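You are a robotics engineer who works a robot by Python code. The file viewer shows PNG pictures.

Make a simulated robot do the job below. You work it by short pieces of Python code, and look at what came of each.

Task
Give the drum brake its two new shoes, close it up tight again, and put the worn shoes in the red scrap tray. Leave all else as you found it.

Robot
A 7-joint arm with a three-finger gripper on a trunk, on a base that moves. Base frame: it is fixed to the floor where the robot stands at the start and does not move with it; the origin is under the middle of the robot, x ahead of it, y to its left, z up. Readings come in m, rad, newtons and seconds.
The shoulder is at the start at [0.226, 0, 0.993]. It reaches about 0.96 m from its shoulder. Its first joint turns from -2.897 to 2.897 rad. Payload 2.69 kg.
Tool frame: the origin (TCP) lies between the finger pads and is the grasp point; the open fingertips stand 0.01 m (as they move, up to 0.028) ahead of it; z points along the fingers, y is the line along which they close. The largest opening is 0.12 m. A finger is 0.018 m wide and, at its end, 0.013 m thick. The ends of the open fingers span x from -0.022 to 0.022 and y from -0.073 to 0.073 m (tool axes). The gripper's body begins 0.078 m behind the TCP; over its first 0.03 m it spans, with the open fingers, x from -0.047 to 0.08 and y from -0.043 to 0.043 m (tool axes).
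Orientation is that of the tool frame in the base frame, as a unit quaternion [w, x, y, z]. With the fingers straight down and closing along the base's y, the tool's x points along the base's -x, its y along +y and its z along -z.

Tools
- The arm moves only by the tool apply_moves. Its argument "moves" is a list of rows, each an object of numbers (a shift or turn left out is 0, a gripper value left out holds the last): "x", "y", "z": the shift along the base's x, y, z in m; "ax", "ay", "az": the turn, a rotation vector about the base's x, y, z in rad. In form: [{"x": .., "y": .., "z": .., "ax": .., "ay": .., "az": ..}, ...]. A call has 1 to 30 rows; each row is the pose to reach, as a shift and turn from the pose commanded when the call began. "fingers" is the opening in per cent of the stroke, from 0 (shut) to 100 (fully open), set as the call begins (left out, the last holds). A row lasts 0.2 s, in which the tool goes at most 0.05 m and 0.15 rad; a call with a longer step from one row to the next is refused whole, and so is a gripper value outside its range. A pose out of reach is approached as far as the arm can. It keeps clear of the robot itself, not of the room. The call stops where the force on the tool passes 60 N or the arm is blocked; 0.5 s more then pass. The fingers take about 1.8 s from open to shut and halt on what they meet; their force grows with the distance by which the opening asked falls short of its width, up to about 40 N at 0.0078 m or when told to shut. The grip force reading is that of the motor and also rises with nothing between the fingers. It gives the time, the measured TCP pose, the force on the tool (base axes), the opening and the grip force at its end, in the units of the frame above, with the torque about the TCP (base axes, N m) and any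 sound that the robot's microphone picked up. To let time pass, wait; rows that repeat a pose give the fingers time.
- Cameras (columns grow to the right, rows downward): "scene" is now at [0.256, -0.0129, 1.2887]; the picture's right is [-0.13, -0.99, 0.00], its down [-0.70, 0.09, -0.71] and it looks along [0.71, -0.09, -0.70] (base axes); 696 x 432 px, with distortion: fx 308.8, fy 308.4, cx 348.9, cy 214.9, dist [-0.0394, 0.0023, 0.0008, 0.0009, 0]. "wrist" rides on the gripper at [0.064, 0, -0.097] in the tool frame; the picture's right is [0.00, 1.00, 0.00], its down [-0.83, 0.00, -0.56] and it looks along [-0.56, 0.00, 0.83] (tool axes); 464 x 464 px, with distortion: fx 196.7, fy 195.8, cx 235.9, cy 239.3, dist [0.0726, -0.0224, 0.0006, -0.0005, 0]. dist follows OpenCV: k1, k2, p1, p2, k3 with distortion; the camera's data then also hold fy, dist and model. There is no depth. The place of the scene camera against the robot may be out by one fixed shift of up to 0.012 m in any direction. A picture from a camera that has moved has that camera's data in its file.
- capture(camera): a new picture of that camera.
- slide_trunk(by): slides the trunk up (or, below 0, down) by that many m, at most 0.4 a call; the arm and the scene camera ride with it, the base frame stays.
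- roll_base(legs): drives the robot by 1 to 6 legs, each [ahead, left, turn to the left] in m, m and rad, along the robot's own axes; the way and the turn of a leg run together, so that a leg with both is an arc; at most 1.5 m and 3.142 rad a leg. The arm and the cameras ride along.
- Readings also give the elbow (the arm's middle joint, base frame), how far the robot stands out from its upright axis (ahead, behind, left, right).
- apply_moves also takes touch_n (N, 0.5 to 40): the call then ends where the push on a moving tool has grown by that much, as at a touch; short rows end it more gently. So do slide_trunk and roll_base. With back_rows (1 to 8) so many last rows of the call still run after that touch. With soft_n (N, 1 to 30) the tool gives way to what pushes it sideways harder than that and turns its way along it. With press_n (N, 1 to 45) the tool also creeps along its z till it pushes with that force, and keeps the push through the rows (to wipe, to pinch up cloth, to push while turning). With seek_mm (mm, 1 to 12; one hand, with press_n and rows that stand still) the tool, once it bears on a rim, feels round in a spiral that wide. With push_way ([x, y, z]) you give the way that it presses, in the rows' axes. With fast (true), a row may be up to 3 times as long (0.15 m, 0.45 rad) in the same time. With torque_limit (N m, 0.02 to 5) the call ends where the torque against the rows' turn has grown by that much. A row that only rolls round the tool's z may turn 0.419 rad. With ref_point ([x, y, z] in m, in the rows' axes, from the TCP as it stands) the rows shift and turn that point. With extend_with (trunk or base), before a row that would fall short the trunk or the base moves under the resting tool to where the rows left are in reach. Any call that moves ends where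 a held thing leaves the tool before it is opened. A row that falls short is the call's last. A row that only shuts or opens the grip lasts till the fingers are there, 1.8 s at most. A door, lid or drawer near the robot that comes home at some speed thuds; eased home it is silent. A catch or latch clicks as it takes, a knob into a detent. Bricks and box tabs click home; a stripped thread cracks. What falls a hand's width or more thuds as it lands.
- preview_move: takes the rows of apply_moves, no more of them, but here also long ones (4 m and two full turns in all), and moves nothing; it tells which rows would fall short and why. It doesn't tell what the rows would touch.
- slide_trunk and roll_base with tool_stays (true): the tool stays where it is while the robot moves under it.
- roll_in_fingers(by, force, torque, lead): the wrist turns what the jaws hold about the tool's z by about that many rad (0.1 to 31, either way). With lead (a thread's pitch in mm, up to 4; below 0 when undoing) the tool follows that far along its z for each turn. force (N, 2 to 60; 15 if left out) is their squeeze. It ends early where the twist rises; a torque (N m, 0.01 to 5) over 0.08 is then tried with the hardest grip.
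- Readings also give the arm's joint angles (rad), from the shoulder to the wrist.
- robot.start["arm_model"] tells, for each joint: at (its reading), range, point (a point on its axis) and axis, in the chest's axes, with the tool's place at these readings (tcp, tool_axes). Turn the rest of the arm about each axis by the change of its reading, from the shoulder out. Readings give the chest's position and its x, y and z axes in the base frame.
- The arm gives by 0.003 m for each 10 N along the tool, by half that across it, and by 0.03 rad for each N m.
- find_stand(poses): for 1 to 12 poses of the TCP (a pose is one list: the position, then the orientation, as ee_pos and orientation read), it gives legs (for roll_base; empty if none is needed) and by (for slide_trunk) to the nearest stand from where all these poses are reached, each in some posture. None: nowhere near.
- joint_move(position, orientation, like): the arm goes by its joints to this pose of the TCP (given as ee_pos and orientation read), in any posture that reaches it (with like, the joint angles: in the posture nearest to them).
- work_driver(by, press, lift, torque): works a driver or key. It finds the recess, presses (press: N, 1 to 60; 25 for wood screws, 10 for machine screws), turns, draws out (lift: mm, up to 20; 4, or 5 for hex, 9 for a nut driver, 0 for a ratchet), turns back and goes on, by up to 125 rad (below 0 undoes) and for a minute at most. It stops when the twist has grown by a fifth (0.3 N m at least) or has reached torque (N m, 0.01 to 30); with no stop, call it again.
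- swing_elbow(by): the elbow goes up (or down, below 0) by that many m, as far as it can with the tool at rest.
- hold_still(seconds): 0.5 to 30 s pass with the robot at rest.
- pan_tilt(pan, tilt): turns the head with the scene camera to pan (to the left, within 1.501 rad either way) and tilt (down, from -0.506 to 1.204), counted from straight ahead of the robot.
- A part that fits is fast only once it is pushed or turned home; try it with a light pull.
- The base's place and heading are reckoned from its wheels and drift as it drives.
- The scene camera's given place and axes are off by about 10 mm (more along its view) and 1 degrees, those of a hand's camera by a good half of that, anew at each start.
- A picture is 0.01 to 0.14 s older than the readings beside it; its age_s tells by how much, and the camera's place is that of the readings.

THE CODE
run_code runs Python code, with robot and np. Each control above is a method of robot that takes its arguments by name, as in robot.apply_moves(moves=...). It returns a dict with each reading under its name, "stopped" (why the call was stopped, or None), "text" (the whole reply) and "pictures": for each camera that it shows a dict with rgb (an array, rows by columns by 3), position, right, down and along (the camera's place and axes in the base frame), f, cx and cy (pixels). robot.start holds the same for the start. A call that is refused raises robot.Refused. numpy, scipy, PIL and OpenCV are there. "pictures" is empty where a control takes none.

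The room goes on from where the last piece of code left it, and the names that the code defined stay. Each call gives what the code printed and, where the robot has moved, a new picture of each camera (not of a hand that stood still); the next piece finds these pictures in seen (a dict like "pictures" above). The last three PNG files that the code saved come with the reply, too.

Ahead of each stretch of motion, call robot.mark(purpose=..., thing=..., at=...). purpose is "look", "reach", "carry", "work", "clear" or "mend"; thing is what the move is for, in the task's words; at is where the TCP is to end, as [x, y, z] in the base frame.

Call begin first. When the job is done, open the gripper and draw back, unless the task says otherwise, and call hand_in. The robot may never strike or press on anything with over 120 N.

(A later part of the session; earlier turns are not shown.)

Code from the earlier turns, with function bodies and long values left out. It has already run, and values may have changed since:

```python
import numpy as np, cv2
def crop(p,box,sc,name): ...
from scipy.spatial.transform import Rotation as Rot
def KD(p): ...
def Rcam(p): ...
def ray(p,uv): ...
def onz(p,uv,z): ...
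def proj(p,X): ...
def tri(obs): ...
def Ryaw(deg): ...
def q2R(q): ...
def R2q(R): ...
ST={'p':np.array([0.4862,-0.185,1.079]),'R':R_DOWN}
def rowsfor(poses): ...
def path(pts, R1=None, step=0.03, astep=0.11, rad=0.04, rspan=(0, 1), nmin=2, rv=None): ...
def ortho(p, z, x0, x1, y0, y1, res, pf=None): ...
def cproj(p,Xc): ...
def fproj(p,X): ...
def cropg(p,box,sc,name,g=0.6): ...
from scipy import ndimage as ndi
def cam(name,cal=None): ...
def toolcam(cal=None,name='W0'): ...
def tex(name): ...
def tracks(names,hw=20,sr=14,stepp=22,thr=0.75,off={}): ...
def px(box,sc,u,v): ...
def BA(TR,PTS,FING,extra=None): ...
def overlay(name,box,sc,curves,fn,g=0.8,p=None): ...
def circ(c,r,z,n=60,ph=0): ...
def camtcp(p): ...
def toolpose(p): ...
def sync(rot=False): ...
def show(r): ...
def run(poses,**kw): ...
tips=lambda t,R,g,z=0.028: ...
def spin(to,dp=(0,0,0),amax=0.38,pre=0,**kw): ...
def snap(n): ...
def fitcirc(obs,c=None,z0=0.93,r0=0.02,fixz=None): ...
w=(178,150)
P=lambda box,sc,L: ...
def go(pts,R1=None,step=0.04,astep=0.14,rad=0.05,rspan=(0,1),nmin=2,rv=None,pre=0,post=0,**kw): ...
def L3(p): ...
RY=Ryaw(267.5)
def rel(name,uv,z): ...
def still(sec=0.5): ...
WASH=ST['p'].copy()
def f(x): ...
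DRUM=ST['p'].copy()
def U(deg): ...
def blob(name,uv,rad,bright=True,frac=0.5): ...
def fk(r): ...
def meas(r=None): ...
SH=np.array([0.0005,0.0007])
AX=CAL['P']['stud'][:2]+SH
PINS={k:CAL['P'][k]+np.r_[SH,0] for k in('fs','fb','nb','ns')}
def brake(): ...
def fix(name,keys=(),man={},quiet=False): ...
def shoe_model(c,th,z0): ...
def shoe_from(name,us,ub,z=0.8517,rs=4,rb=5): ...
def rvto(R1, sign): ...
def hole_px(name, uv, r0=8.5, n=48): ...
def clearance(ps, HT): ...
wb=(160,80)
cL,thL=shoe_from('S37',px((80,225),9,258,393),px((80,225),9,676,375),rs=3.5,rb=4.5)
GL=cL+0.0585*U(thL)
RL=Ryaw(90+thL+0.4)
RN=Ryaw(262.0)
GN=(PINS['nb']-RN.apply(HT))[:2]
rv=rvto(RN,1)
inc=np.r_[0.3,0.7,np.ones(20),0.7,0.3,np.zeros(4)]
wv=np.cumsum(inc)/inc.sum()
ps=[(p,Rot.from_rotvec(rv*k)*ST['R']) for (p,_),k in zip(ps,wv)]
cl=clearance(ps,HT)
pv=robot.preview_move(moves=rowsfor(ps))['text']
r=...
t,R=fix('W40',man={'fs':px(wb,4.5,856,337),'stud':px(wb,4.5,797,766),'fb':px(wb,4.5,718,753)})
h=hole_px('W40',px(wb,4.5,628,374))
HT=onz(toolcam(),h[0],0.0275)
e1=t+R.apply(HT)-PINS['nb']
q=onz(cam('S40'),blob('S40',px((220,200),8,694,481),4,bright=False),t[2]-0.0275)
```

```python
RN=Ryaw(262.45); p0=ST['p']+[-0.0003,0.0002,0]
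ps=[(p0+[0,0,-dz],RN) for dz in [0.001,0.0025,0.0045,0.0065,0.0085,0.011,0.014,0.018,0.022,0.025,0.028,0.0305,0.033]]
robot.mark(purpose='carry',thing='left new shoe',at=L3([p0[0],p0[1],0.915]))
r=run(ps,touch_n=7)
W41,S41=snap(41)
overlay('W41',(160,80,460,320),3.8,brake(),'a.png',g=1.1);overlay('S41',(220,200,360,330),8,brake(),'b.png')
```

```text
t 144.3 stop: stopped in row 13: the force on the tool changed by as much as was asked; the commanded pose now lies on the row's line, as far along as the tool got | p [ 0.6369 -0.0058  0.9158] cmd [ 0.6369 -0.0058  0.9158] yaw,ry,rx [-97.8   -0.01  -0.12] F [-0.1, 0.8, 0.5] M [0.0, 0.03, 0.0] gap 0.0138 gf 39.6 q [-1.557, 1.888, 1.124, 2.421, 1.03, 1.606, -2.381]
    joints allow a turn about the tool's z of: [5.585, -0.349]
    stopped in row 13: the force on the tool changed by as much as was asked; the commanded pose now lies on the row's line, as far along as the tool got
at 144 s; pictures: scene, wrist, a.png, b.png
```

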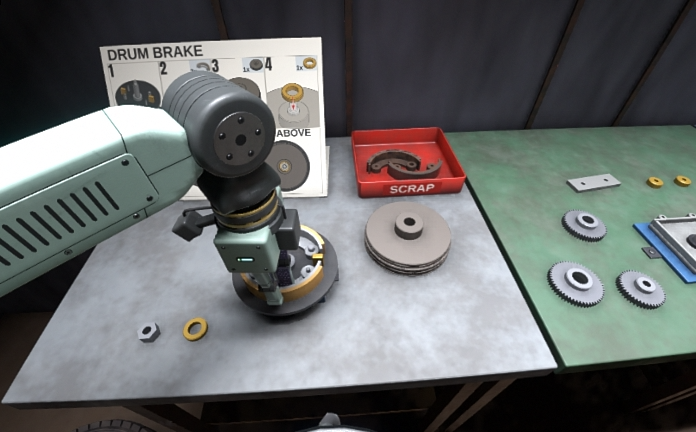

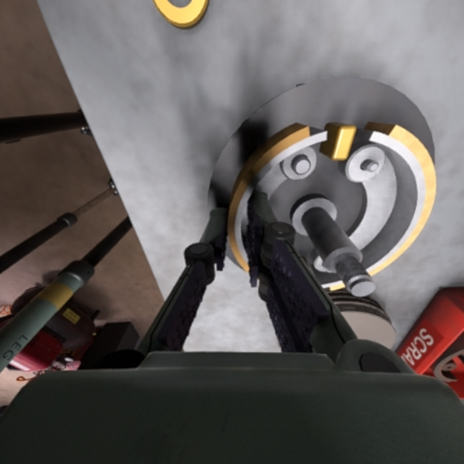

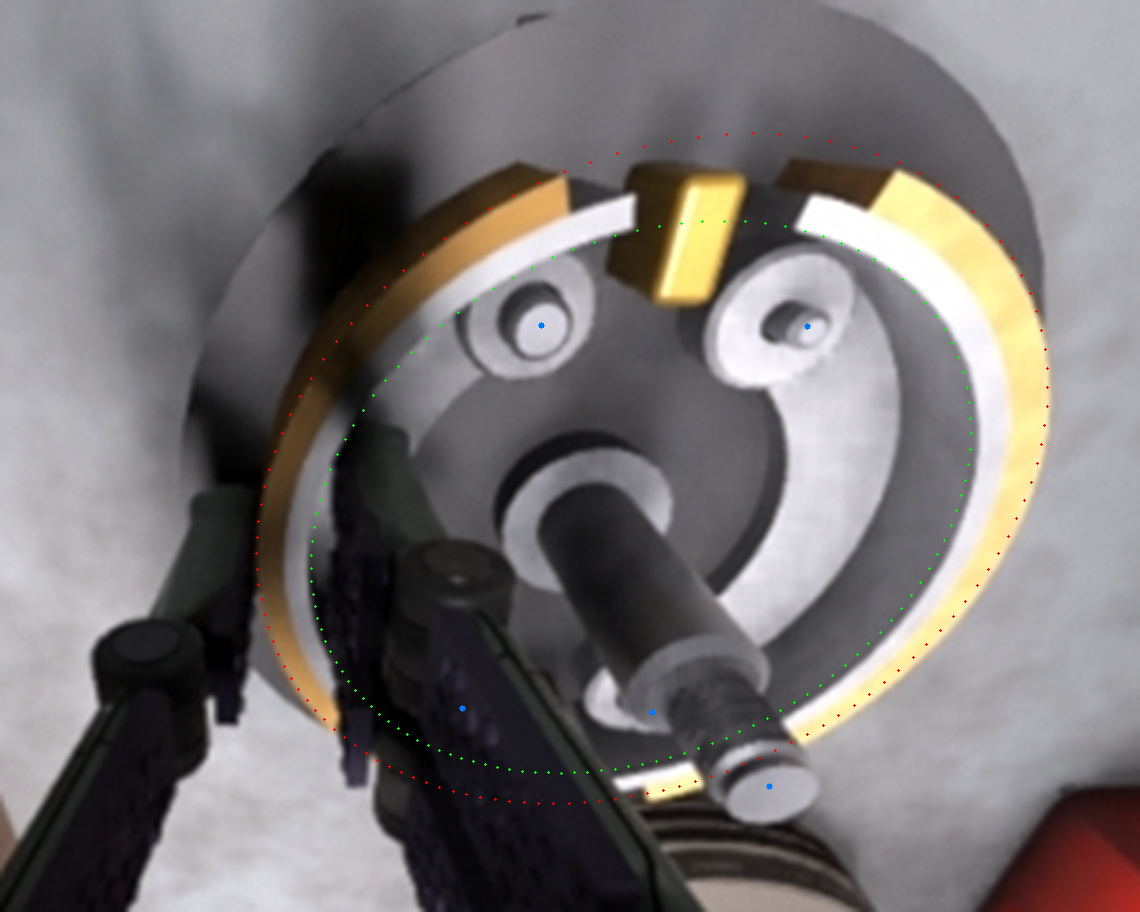

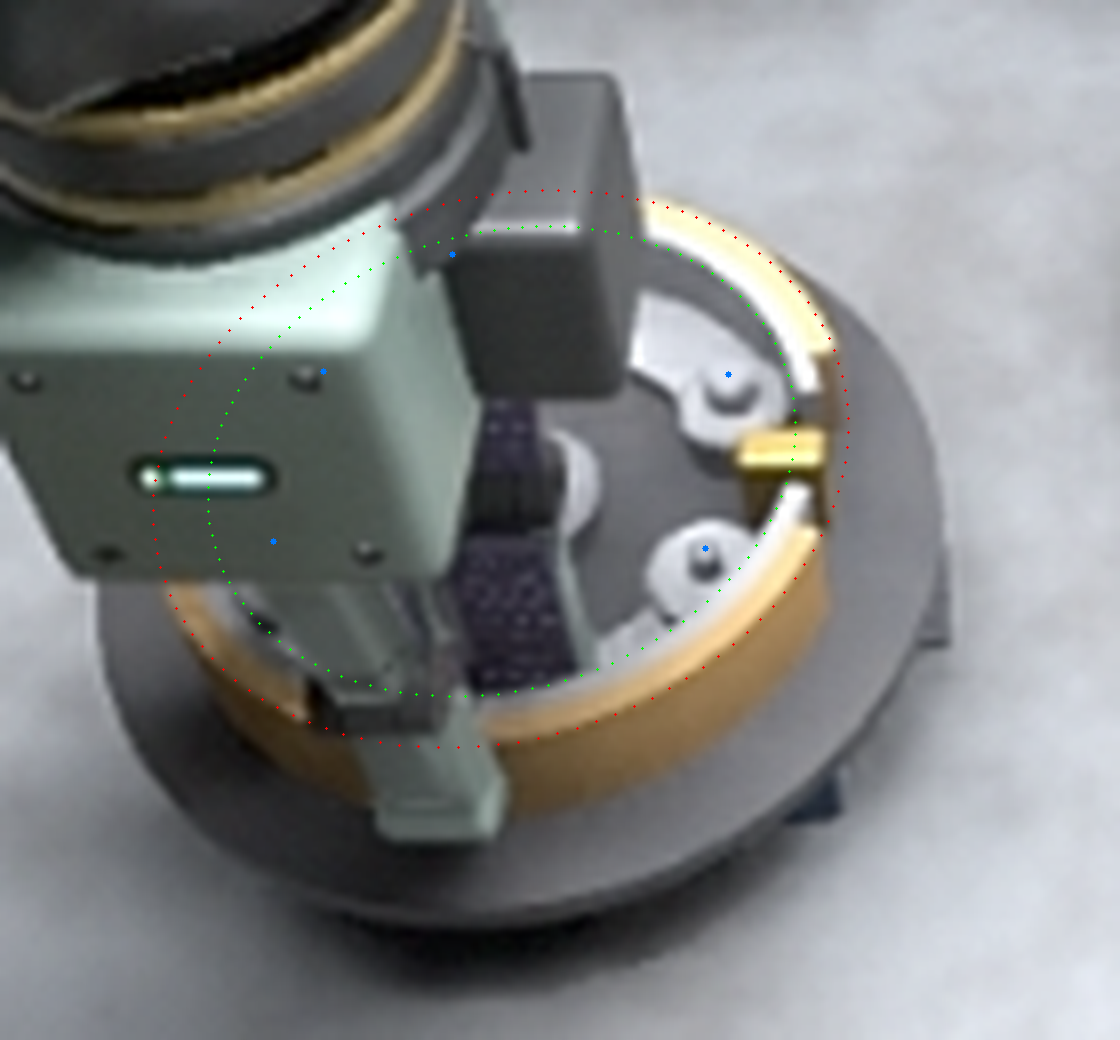

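```python
uv=blob('S41',np.array([409.5,222.]),8,bright=False); HUB=onz(cam('S41'),uv,0.8905); print(uv,HUB,DRUM)
robot.mark(purpose='clear',thing='left new shoe',at=L3(ST['p']))
r=run([(ST['p'].copy(),ST['R'])],fingers=22)
ST['R']=RN; RD=Ryaw(262.5)
GD=(HUB[:2]+DRUM[:2]+SH)/2
robot.mark(purpose='reach',thing='drum of the drum brake',at=L3([GD[0],GD[1],0.904]))
r=go([ST['p']+[0,0,0.075],[0.68,-0.14,0.99],[GD[0],GD[1],0.975],[GD[0],GD[1],0.945]],RD,step=0.038,rad=0.045,post=1)
W42,S42=snap(42)
overlay('W42',(168,140,310,280),7,[circ(GD,0.0235,0.8905),circ(GD,0.0095,0.8905)],'a.png',g=0.7);overlay('S42',(220,200,360,330),8,brake(),'b.png');overlay('W42',(60,0,400,150),3,brake(),'c.png')
```

```text
[409.097  221.2909] [ 0.7415 -0.2243  0.8905] [ 0.7403 -0.2258  0.9006]
t 144.8 stop: None | p [ 0.637  -0.0054  0.9158] cmd [ 0.6369 -0.0058  0.9158] yaw,ry,rx [-97.19   0.04  -0.16] F [-1.5, -0.3, 0.2] M [0.0, 0.03, 0.01] gap 0.0258 gf 0.1 q [-1.559, 1.89, 1.126, 2.419, 1.028, 1.604, -2.388]
    mean force: [0.07, 0.19, 0.01]
    joints allow a turn about the tool's z of: [5.585, -0.349]
t 147.7 stop: None | p [ 0.74   -0.2244  0.9433] cmd [ 0.7412 -0.2247  0.945 ] yaw,ry,rx [-97.26   0.01  -0.01] F [-0.5, 0.2, 0.3] M [0.02, 0.02, -0.01] gap 0.0258 gf 0.0 q [-0.716, 1.981, 1.307, 2.009, 1.089, 1.618, -2.803]
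    joints allow a turn about the tool's z of: [5.934, -0.175]
at 148 s; pictures: scene, wrist, a.png, b.png, c.png
```

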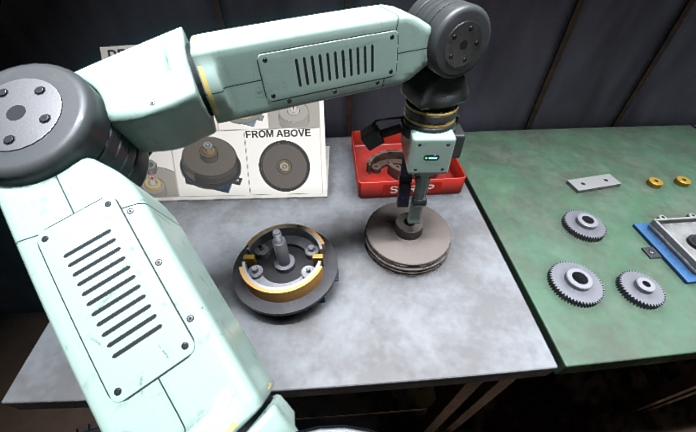

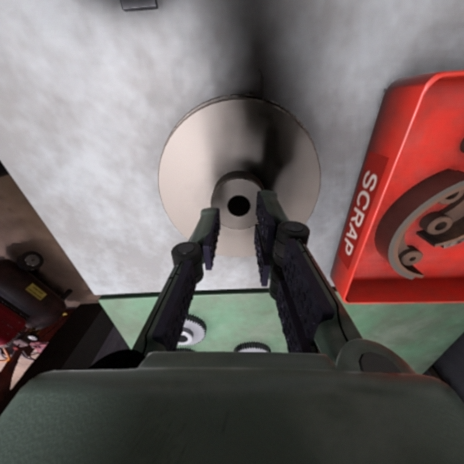

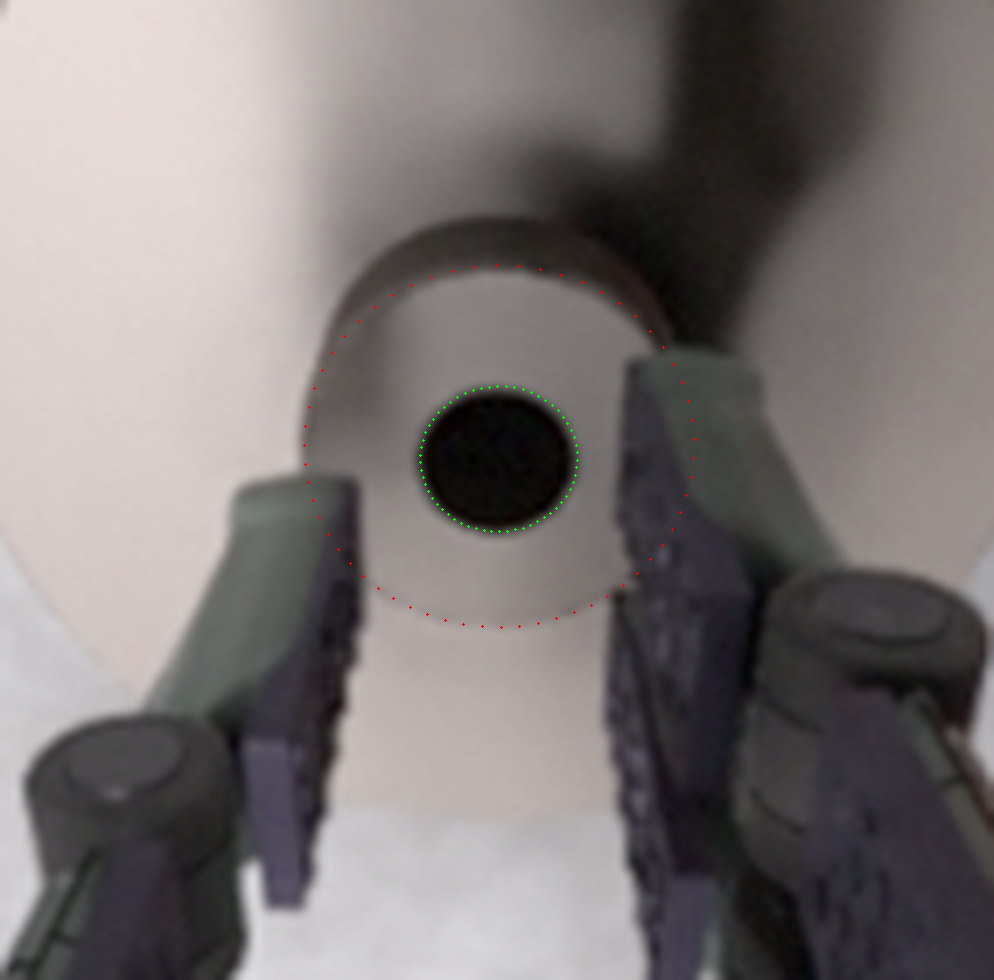

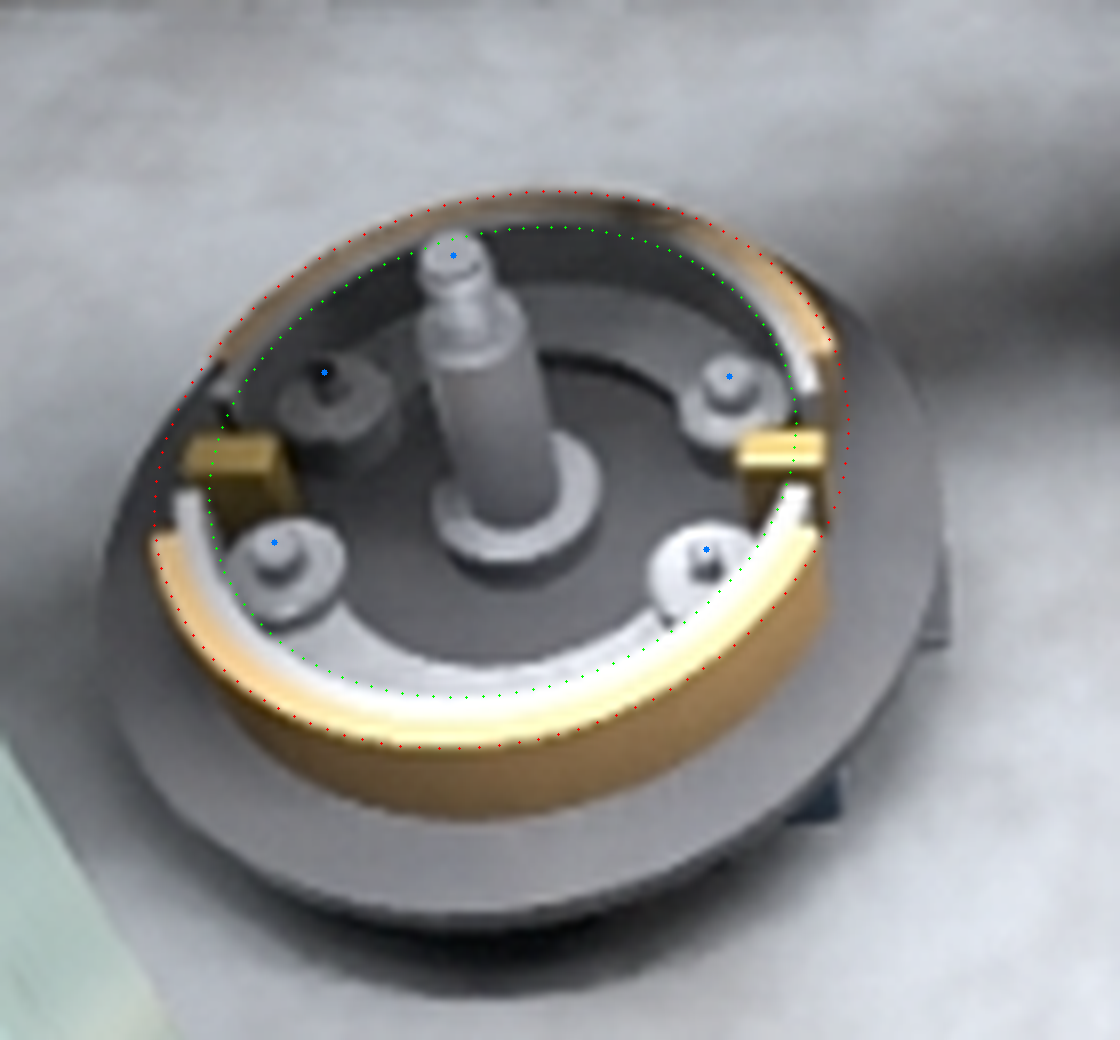

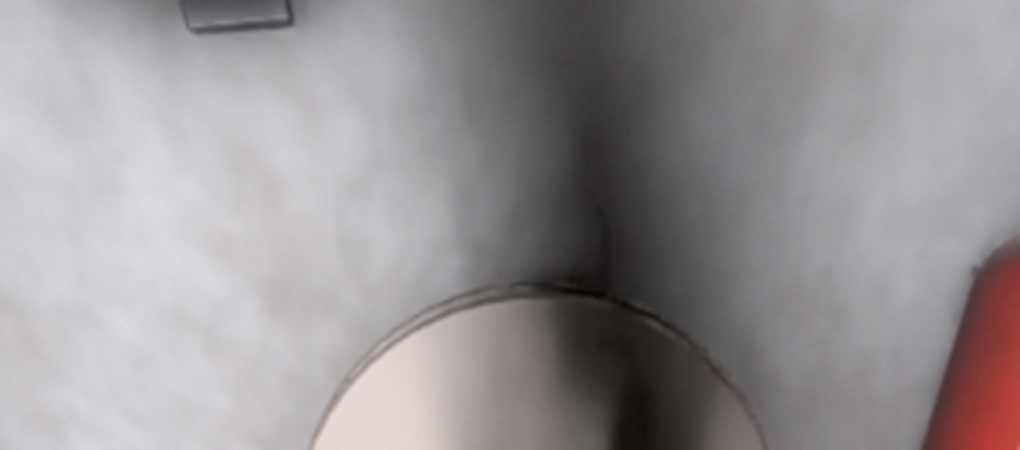

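```python
r=go([GD[0]+0.0003,GD[1]-0.0003,0.9055],RD,step=0.007,touch_n=4,fingers=52)
if r['stopped'] is None:
    r=run([(ST['p'].copy(),ST['R'])]*2,fingers=0)
W43,S43=snap(43)
overlay('W43',(168,160,310,300),7,[circ(GD,0.0235,0.8905),circ(GD,0.0095,0.8905)],'a.png',g=0.7)
for n in('W17','W19','W43'):
    uv=blob(n,np.array([238,229.]),18,bright=False); print(n,uv,onz(toolcam(),uv,0.013))
ps=path([ST['p']+[0,0,0.14],[AX[0],AX[1],1.065],[AX[0],AX[1],1.03]],RD,step=0.03,rad=0.06)
print(robot.preview_move(moves=rowsfor(ps))['text'])
print([(round(float(np.linalg.norm(p[:2]-AX)),3),round(float(p[2]-0.068),3)) for p,_ in ps])
```

```text
t 150.0 stop: None | p [ 0.7398 -0.225   0.9053] cmd [ 0.7415 -0.225   0.9055] yaw,ry,rx [-97.28  -0.     0.  ] F [-0.8, 0.2, -0.8] M [0.0, -0.09, 0.02] gap 0.0622 gf 0.1 q [-0.712, 1.948, 1.379, 2.058, 1.15, 1.555, -2.822]
    joints allow a turn about the tool's z of: [5.934, -0.175]
t 151.1 stop: None | p [ 0.7405 -0.2254  0.9052] cmd [ 0.7415 -0.225   0.9055] yaw,ry,rx [-97.41  -0.11  -0.01] F [0.4, 0.0, 0.3] M [-0.01, 0.06, -0.03] gap 0.0474 gf 39.4 q [-0.712, 1.948, 1.379, 2.058, 1.152, 1.553, -2.82]
    mean force: [0.64, -0.03, 0.22]
    joints allow a turn about the tool's z of: [5.934, -0.175]
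W17 [238.1678 229.0774] [0.0005 0.0007 0.013 ]
W19 [238.132  229.0426] [0.0005 0.0007 0.013 ]
W43 [237.7963 227.286 ] [0.0019 0.0004 0.013 ]
every row is in reach
[(0.216, 0.849), (0.216, 0.865), (0.216, 0.884), (0.216, 0.907), (0.215, 0.932), (0.206, 0.957), (0.185, 0.976), (0.157, 0.983), (0.127, 0.985), (0.099, 0.988), (0.072, 0.99), (0.047, 0.993), (0.025, 0.994), (0.007, 0.988), (0.001, 0.974), (0.0, 0.962)]
at 151 s; pictures: scene, wrist, a.png
```

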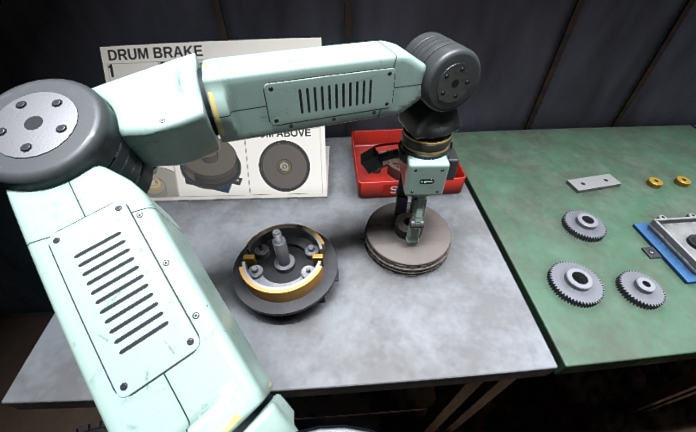

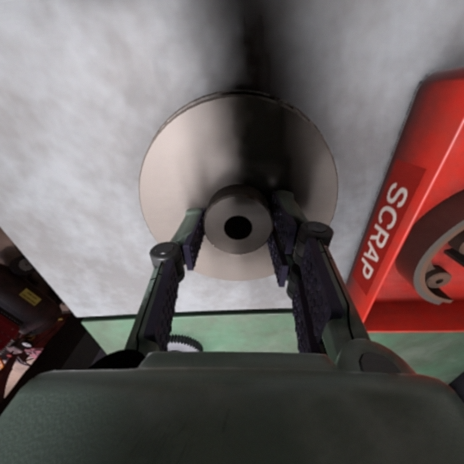

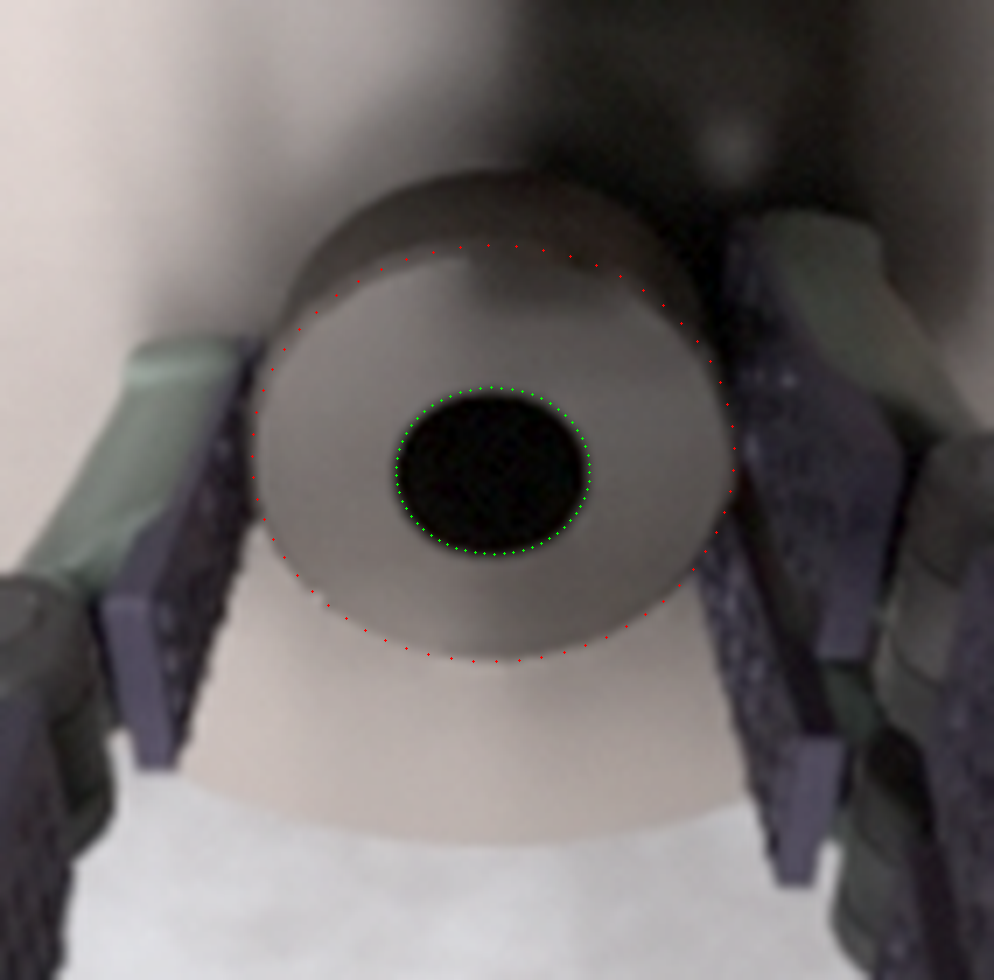

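```python
GD2=AX-np.array([0.0005,0.001])
robot.mark(purpose='carry',thing='drum of the drum brake',at=L3([GD2[0],GD2[1],0.943]))
ps=path([ST['p']+[0,0,0.135],[GD2[0]+0.0007,GD2[1],1.06],[GD2[0]+0.0007,GD2[1],1.022]],RD,step=0.028,rad=0.06)
r=run(ps+[ps[-1]])
W44,S44=snap(44)
t,R=cam('W44')['tool']
uv=blob('W44',np.array([238,228.]),18,bright=False); HD=onz(toolcam(),uv,0.0142); cD=t+R.apply(HD); print(uv,HD,cD,AX)
overlay('S44',(170,90,380,340),4.5,[circ(AX,0.0745,t[2]-0.0685,120),circ(AX,0.0235,cD[2]),circ(AX,0.072,t[2]-0.0345,120),circ(AX,0.065,0.898,120)],'a.png')
```

```text
t 155.1 stop: None | p [ 0.6952 -0.017   1.0199] cmd [ 0.6945 -0.0154  1.022 ] yaw,ry,rx [-97.3   -0.04  -0.15] F [-0.1, 1.3, -12.5] M [-0.01, 0.01, 0.0] gap 0.0474 gf 38.9 q [-1.328, 1.932, 0.991, 2.082, 0.949, 1.845, -2.396]
    joints allow a turn about the tool's z of: [5.411, -0.175]
[237.8172 227.1457] [0.0013 0.0004 0.0142] [ 0.6958 -0.016   1.0057] [ 0.6943 -0.0144]
at 155 s; pictures: scene, wrist, a.png
```

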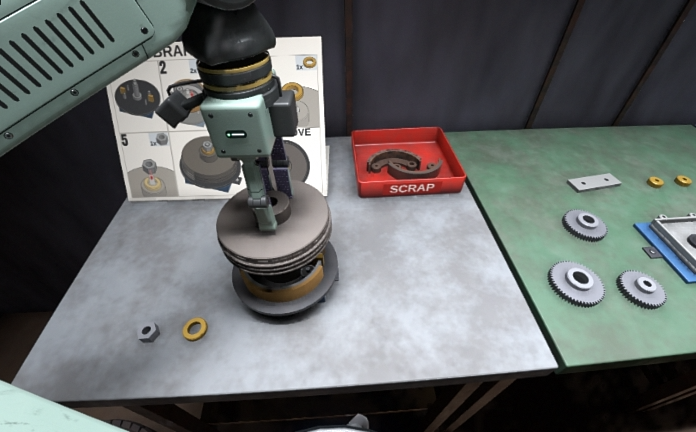

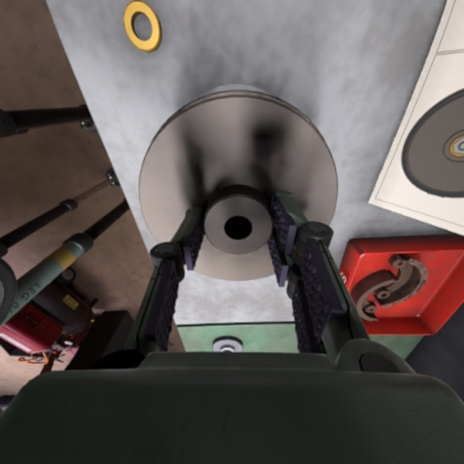

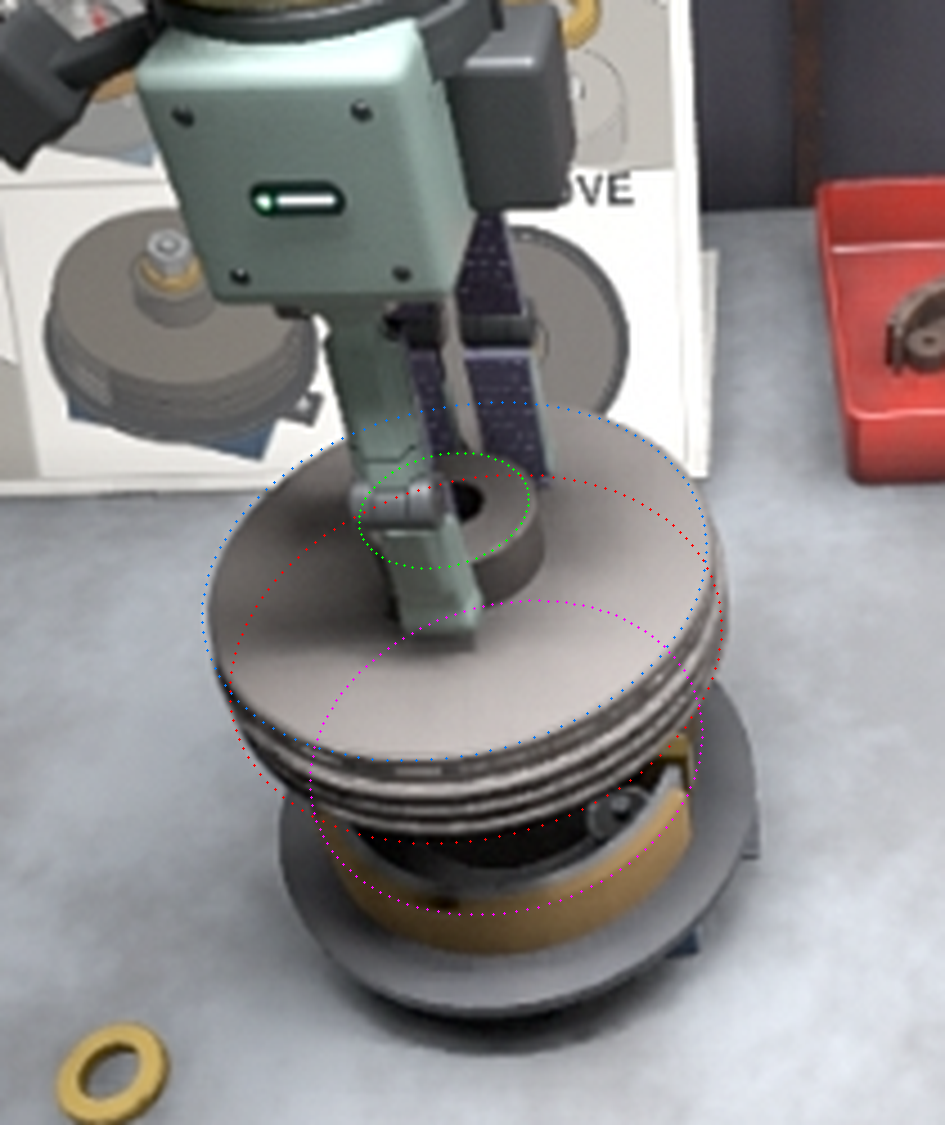

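```python
p0=ST['p']+[-0.0012,0.0013,0]
zs=list(np.arange(1.018,0.9995,-0.0045))+list(np.arange(0.997,0.985,-0.003))+list(np.arange(0.983,0.947,-0.005))+[0.945,0.942,0.939,0.936]
r=run([(np.r_[p0[:2],z],RD) for z in zs],touch_n=11)
W45,S45=snap(45)
t,R=cam('W45')['tool']
overlay('W45',(168,160,310,300),7,[circ(AX,0.0235,0.928),circ(AX,0.005,0.9514)],'b.png',g=0.6)
overlay('S45',(200,170,370,340),6,[circ(AX,0.0745,t[2]-0.0685,120),circ(AX,0.072,t[2]-0.0345,120)],'a.png')
```

```text
t 160.0 stop: stopped in row 22: the force on the tool changed by as much as was asked; the commanded pose now lies on the row's line, as far along as the tool got | p [ 0.6935 -0.0142  0.9436] cmd [ 0.6935 -0.0142  0.9436] yaw,ry,rx [-97.28   0.01  -0.04] F [0.1, -0.7, -12.6] M [0.0, 0.02, 0.0] gap 0.0474 gf 38.3 q [-1.361, 1.848, 1.126, 2.227, 1.075, 1.731, -2.414]
    joints allow a turn about the tool's z of: [5.411, -0.524]
    stopped in row 22: the force on the tool changed by as much as was asked; the commanded pose now lies on the row's line, as far along as the tool got
at 160 s; pictures: scene, wrist, b.png, a.png
```

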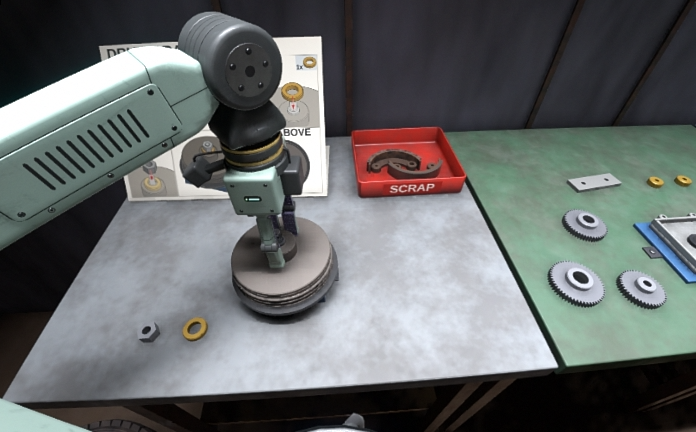

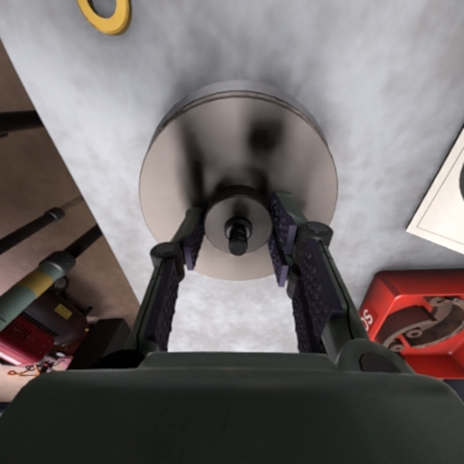

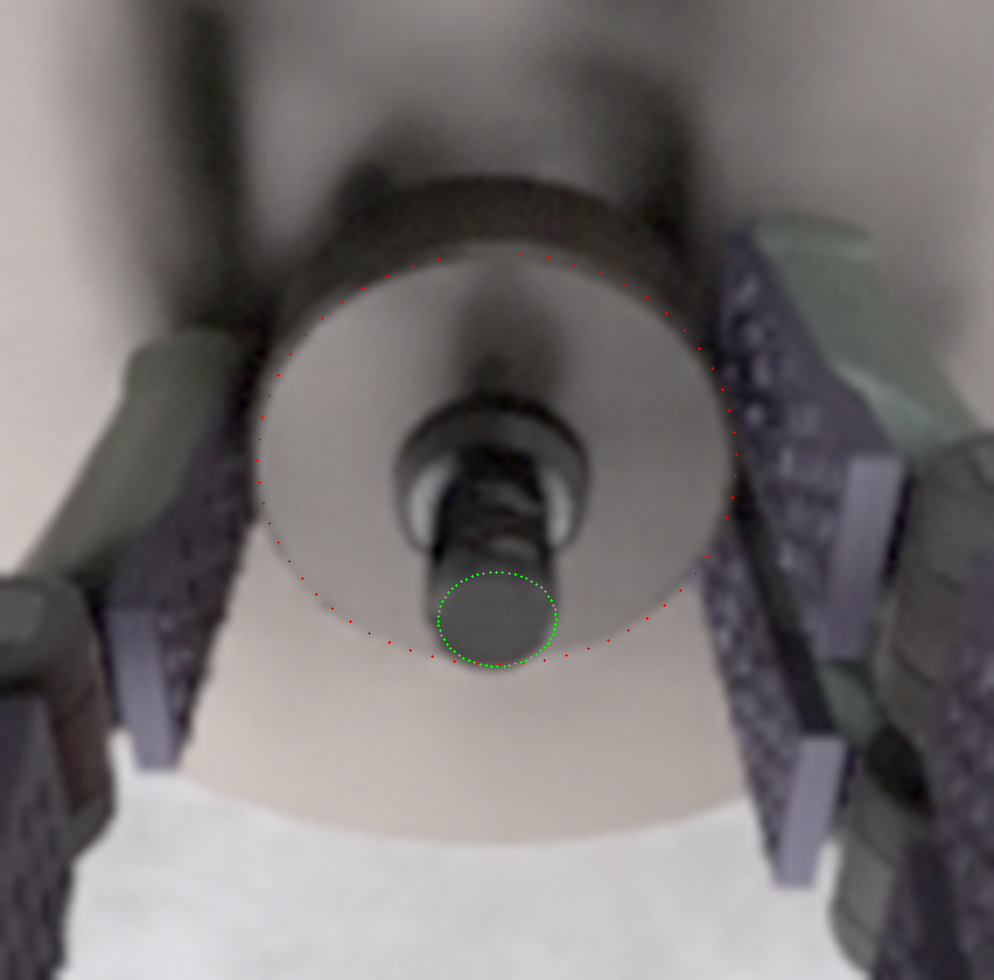

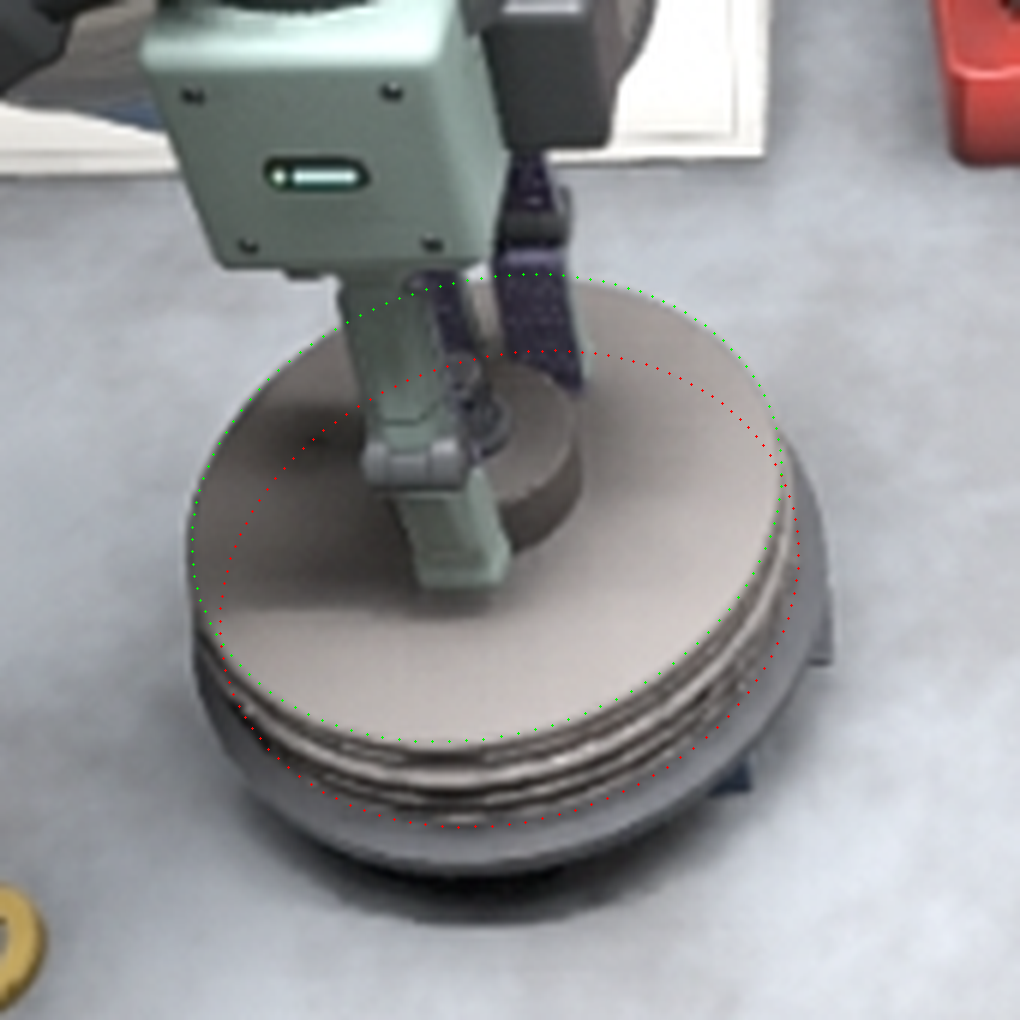

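```python
r=go(ST['p']+[0,0,-0.005],nmin=2)
if r['contact_force'][2]>-4 and meas()[0][2]<0.9445:
    robot.mark(purpose='clear',thing='drum of the drum brake',at=L3(ST['p']))
    r=run([(ST['p'].copy(),ST['R'])],fingers=52); sync(); ST['R']=RD
    im=S45['rgb'].astype(float); m=((im[...,0]-im[...,2])>60)[310:348,178:215]; vv,uu=np.nonzero(ndi.binary_fill_holes(m)); q=onz(cam('S45'),(178+uu.mean(),310+vv.mean()),0.8412); print(q,WASH[:2]+SH)
    GW=WASH[:2]+SH
    if np.linalg.norm(q[:2]-GW)>0.004: GW=q[:2]
    robot.mark(purpose='reach',thing='washer of the drum brake',at=L3([GW[0],GW[1],0.868]))
    r=go([ST['p']+[0,0,0.07],[GW[0],GW[1],0.975],[GW[0],GW[1],0.89]],RY,step=0.036,rad=0.04,rspan=(0.25,0.8),post=1)
W46,S46=snap(46)
overlay('W46',(178,150,300,280),8,[circ(GW,0.017,0.8435),circ(GW,0.0095,0.8445)],'a.png',g=0.8)
overlay('S46',(200,170,370,340),6,[circ(AX,0.0745,0.874,120),circ(AX,0.072,0.908,120),circ(AX,0.0235,0.928)],'b.png')
```

```text
t 160.8 stop: None | p [ 0.6932 -0.0142  0.9435] cmd [ 0.6935 -0.0142  0.9386] yaw,ry,rx [-97.26  -0.21  -0.1 ] F [2.7, -0.7, 2.7] M [-0.04, -0.01, 0.02] gap 0.0474 gf 38.5 q [-1.363, 1.847, 1.126, 2.231, 1.079, 1.728, -2.414]
    joints allow a turn about the tool's z of: [5.411, -0.524]
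t 162.4 stop: None | p [ 0.6933 -0.0145  0.9434] cmd [ 0.6935 -0.0142  0.9386] yaw,ry,rx [-97.32  -0.25  -0.12] F [0.1, -0.1, 0.8] M [-0.01, -0.01, 0.04] gap 0.0629 gf 0.0 q [-1.363, 1.848, 1.126, 2.231, 1.079, 1.726, -2.412]
    mean force: [0.05, -0.39, -2.21]
    joints allow a turn about the tool's z of: [5.411, -0.524]
[0.6214 0.1217 0.8412] [0.6203 0.1221]
t 165.0 stop: None | p [0.6199 0.123  0.887 ] cmd [0.6203 0.1221 0.89  ] yaw,ry,rx [-92.43  -0.22  -0.11] F [-0.8, -0.5, 0.2] M [-0.01, 0.02, 0.0] gap 0.0629 gf 0.0 q [-1.869, 1.77, 1.23, 2.347, 1.189, 1.662, -2.059]
    joints allow a turn about the tool's z of: [5.061, -0.873]
at 165 s; pictures: scene, wrist, a.png, b.png
```

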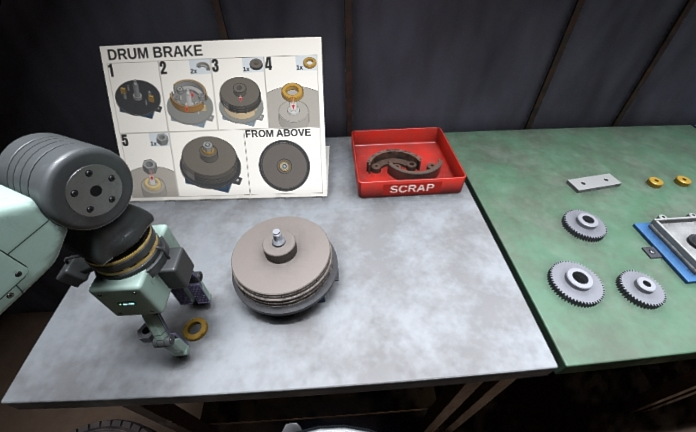

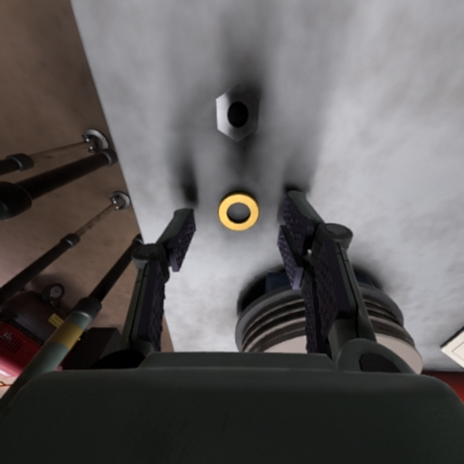

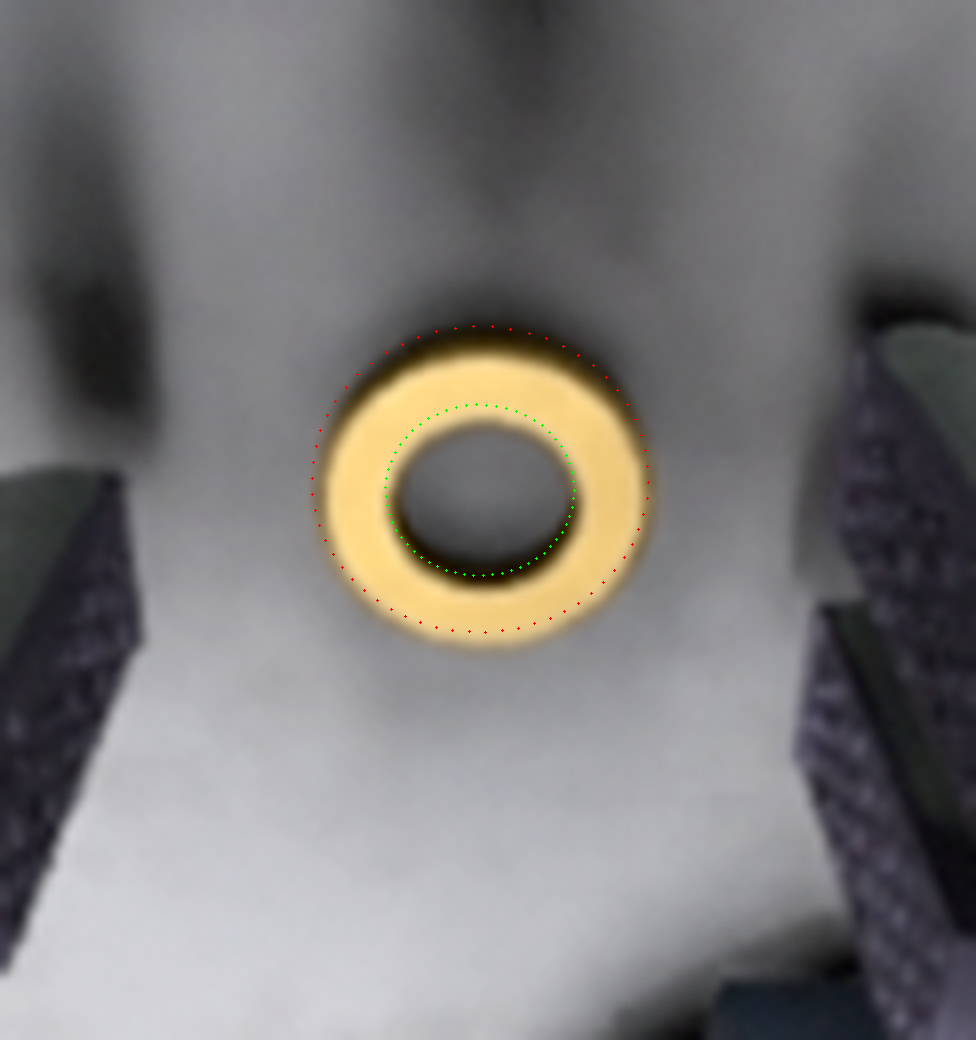

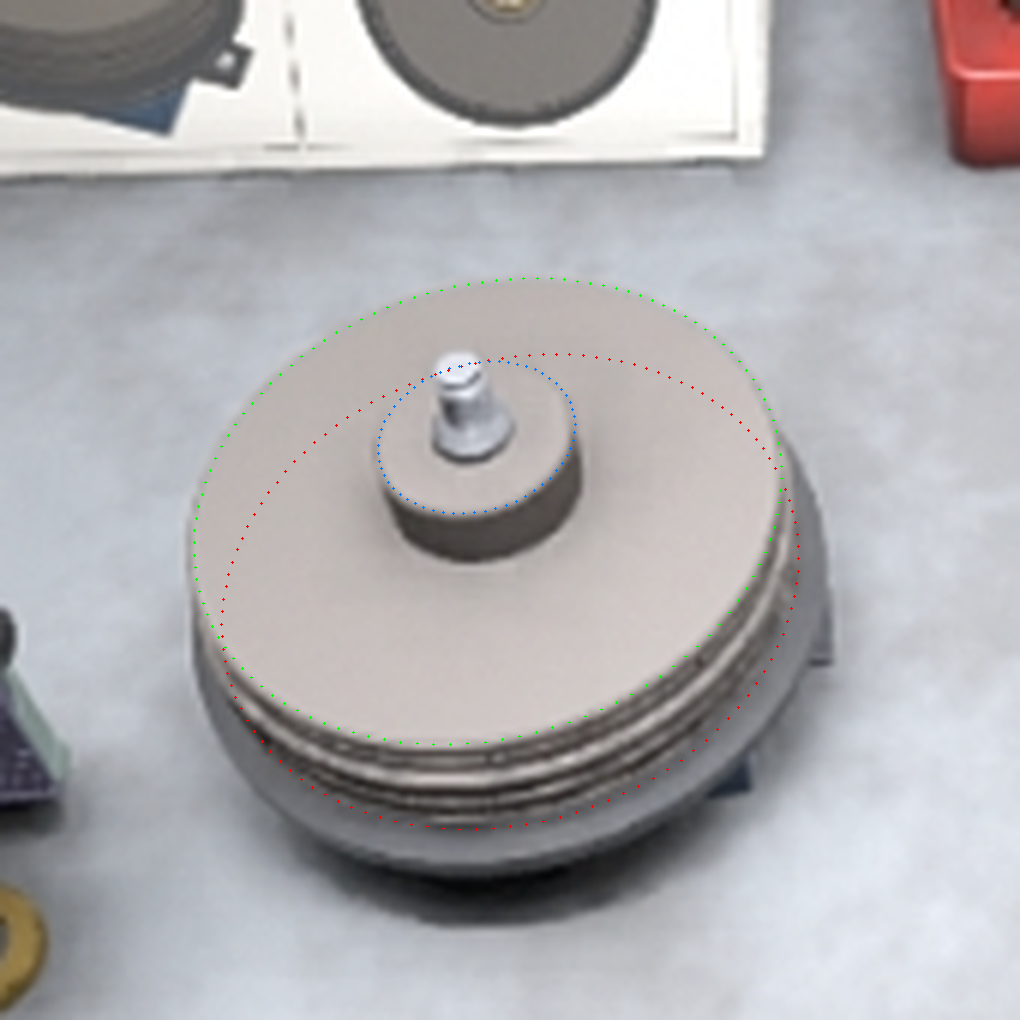

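```python
d=rel('W46',px(w,8,486,507),0.8445); print(d)
ST['p'][2]=0.8878
tg=np.r_[ST['p'][:2]+0.75*d[:2],0.8688]
r=go(tg,RY,step=0.006,touch_n=3,fingers=38)
if r['stopped']: ST['R']=RY
r=run([(ST['p']+([0,0,0.001] if r['stopped'] else 0),ST['R'])]*3,fingers=23)
W47,S47=snap(47)
overlay('W47',(178,150,300,280),8,[circ(GW,0.017,0.8435),circ(GW,0.0095,0.8445)],'a.png',g=0.8)
```

```text
[ 0.0008 -0.0022 -0.0427]
t 166.7 stop: stopped in row 4: the force on the tool changed by as much as was asked; the commanded pose now lies on the row's line, as far along as the tool got | p [0.6195 0.1212 0.8678] cmd [0.6195 0.1212 0.8678] yaw,ry,rx [-92.39  -0.11  -0.08] F [0.1, 0.4, 0.9] M [0.07, 0.02, 0.0] gap 0.0455 gf 0.0 q [-1.868, 1.754, 1.279, 2.372, 1.234, 1.634, -2.072]
    joints allow a turn about the tool's z of: [5.061, -0.873]
    stopped in row 4: the force on the tool changed by as much as was asked; the commanded pose now lies on the row's line, as far along as the tool got
t 167.7 stop: None | p [0.6195 0.1198 0.8688] cmd [0.6195 0.1212 0.8688] yaw,ry,rx [-92.44  -0.1   -0.09] F [0.1, -0.3, 0.0] M [0.0, -0.01, -0.01] gap 0.033 gf 22.5 q [-1.866, 1.756, 1.276, 2.374, 1.23, 1.634, -2.075]
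    mean force: [-0.34, 0.18, -0.16]
    joints allow a turn about the tool's z of: [5.061, -0.873]
at 168 s; pictures: scene, wrist, a.png
```

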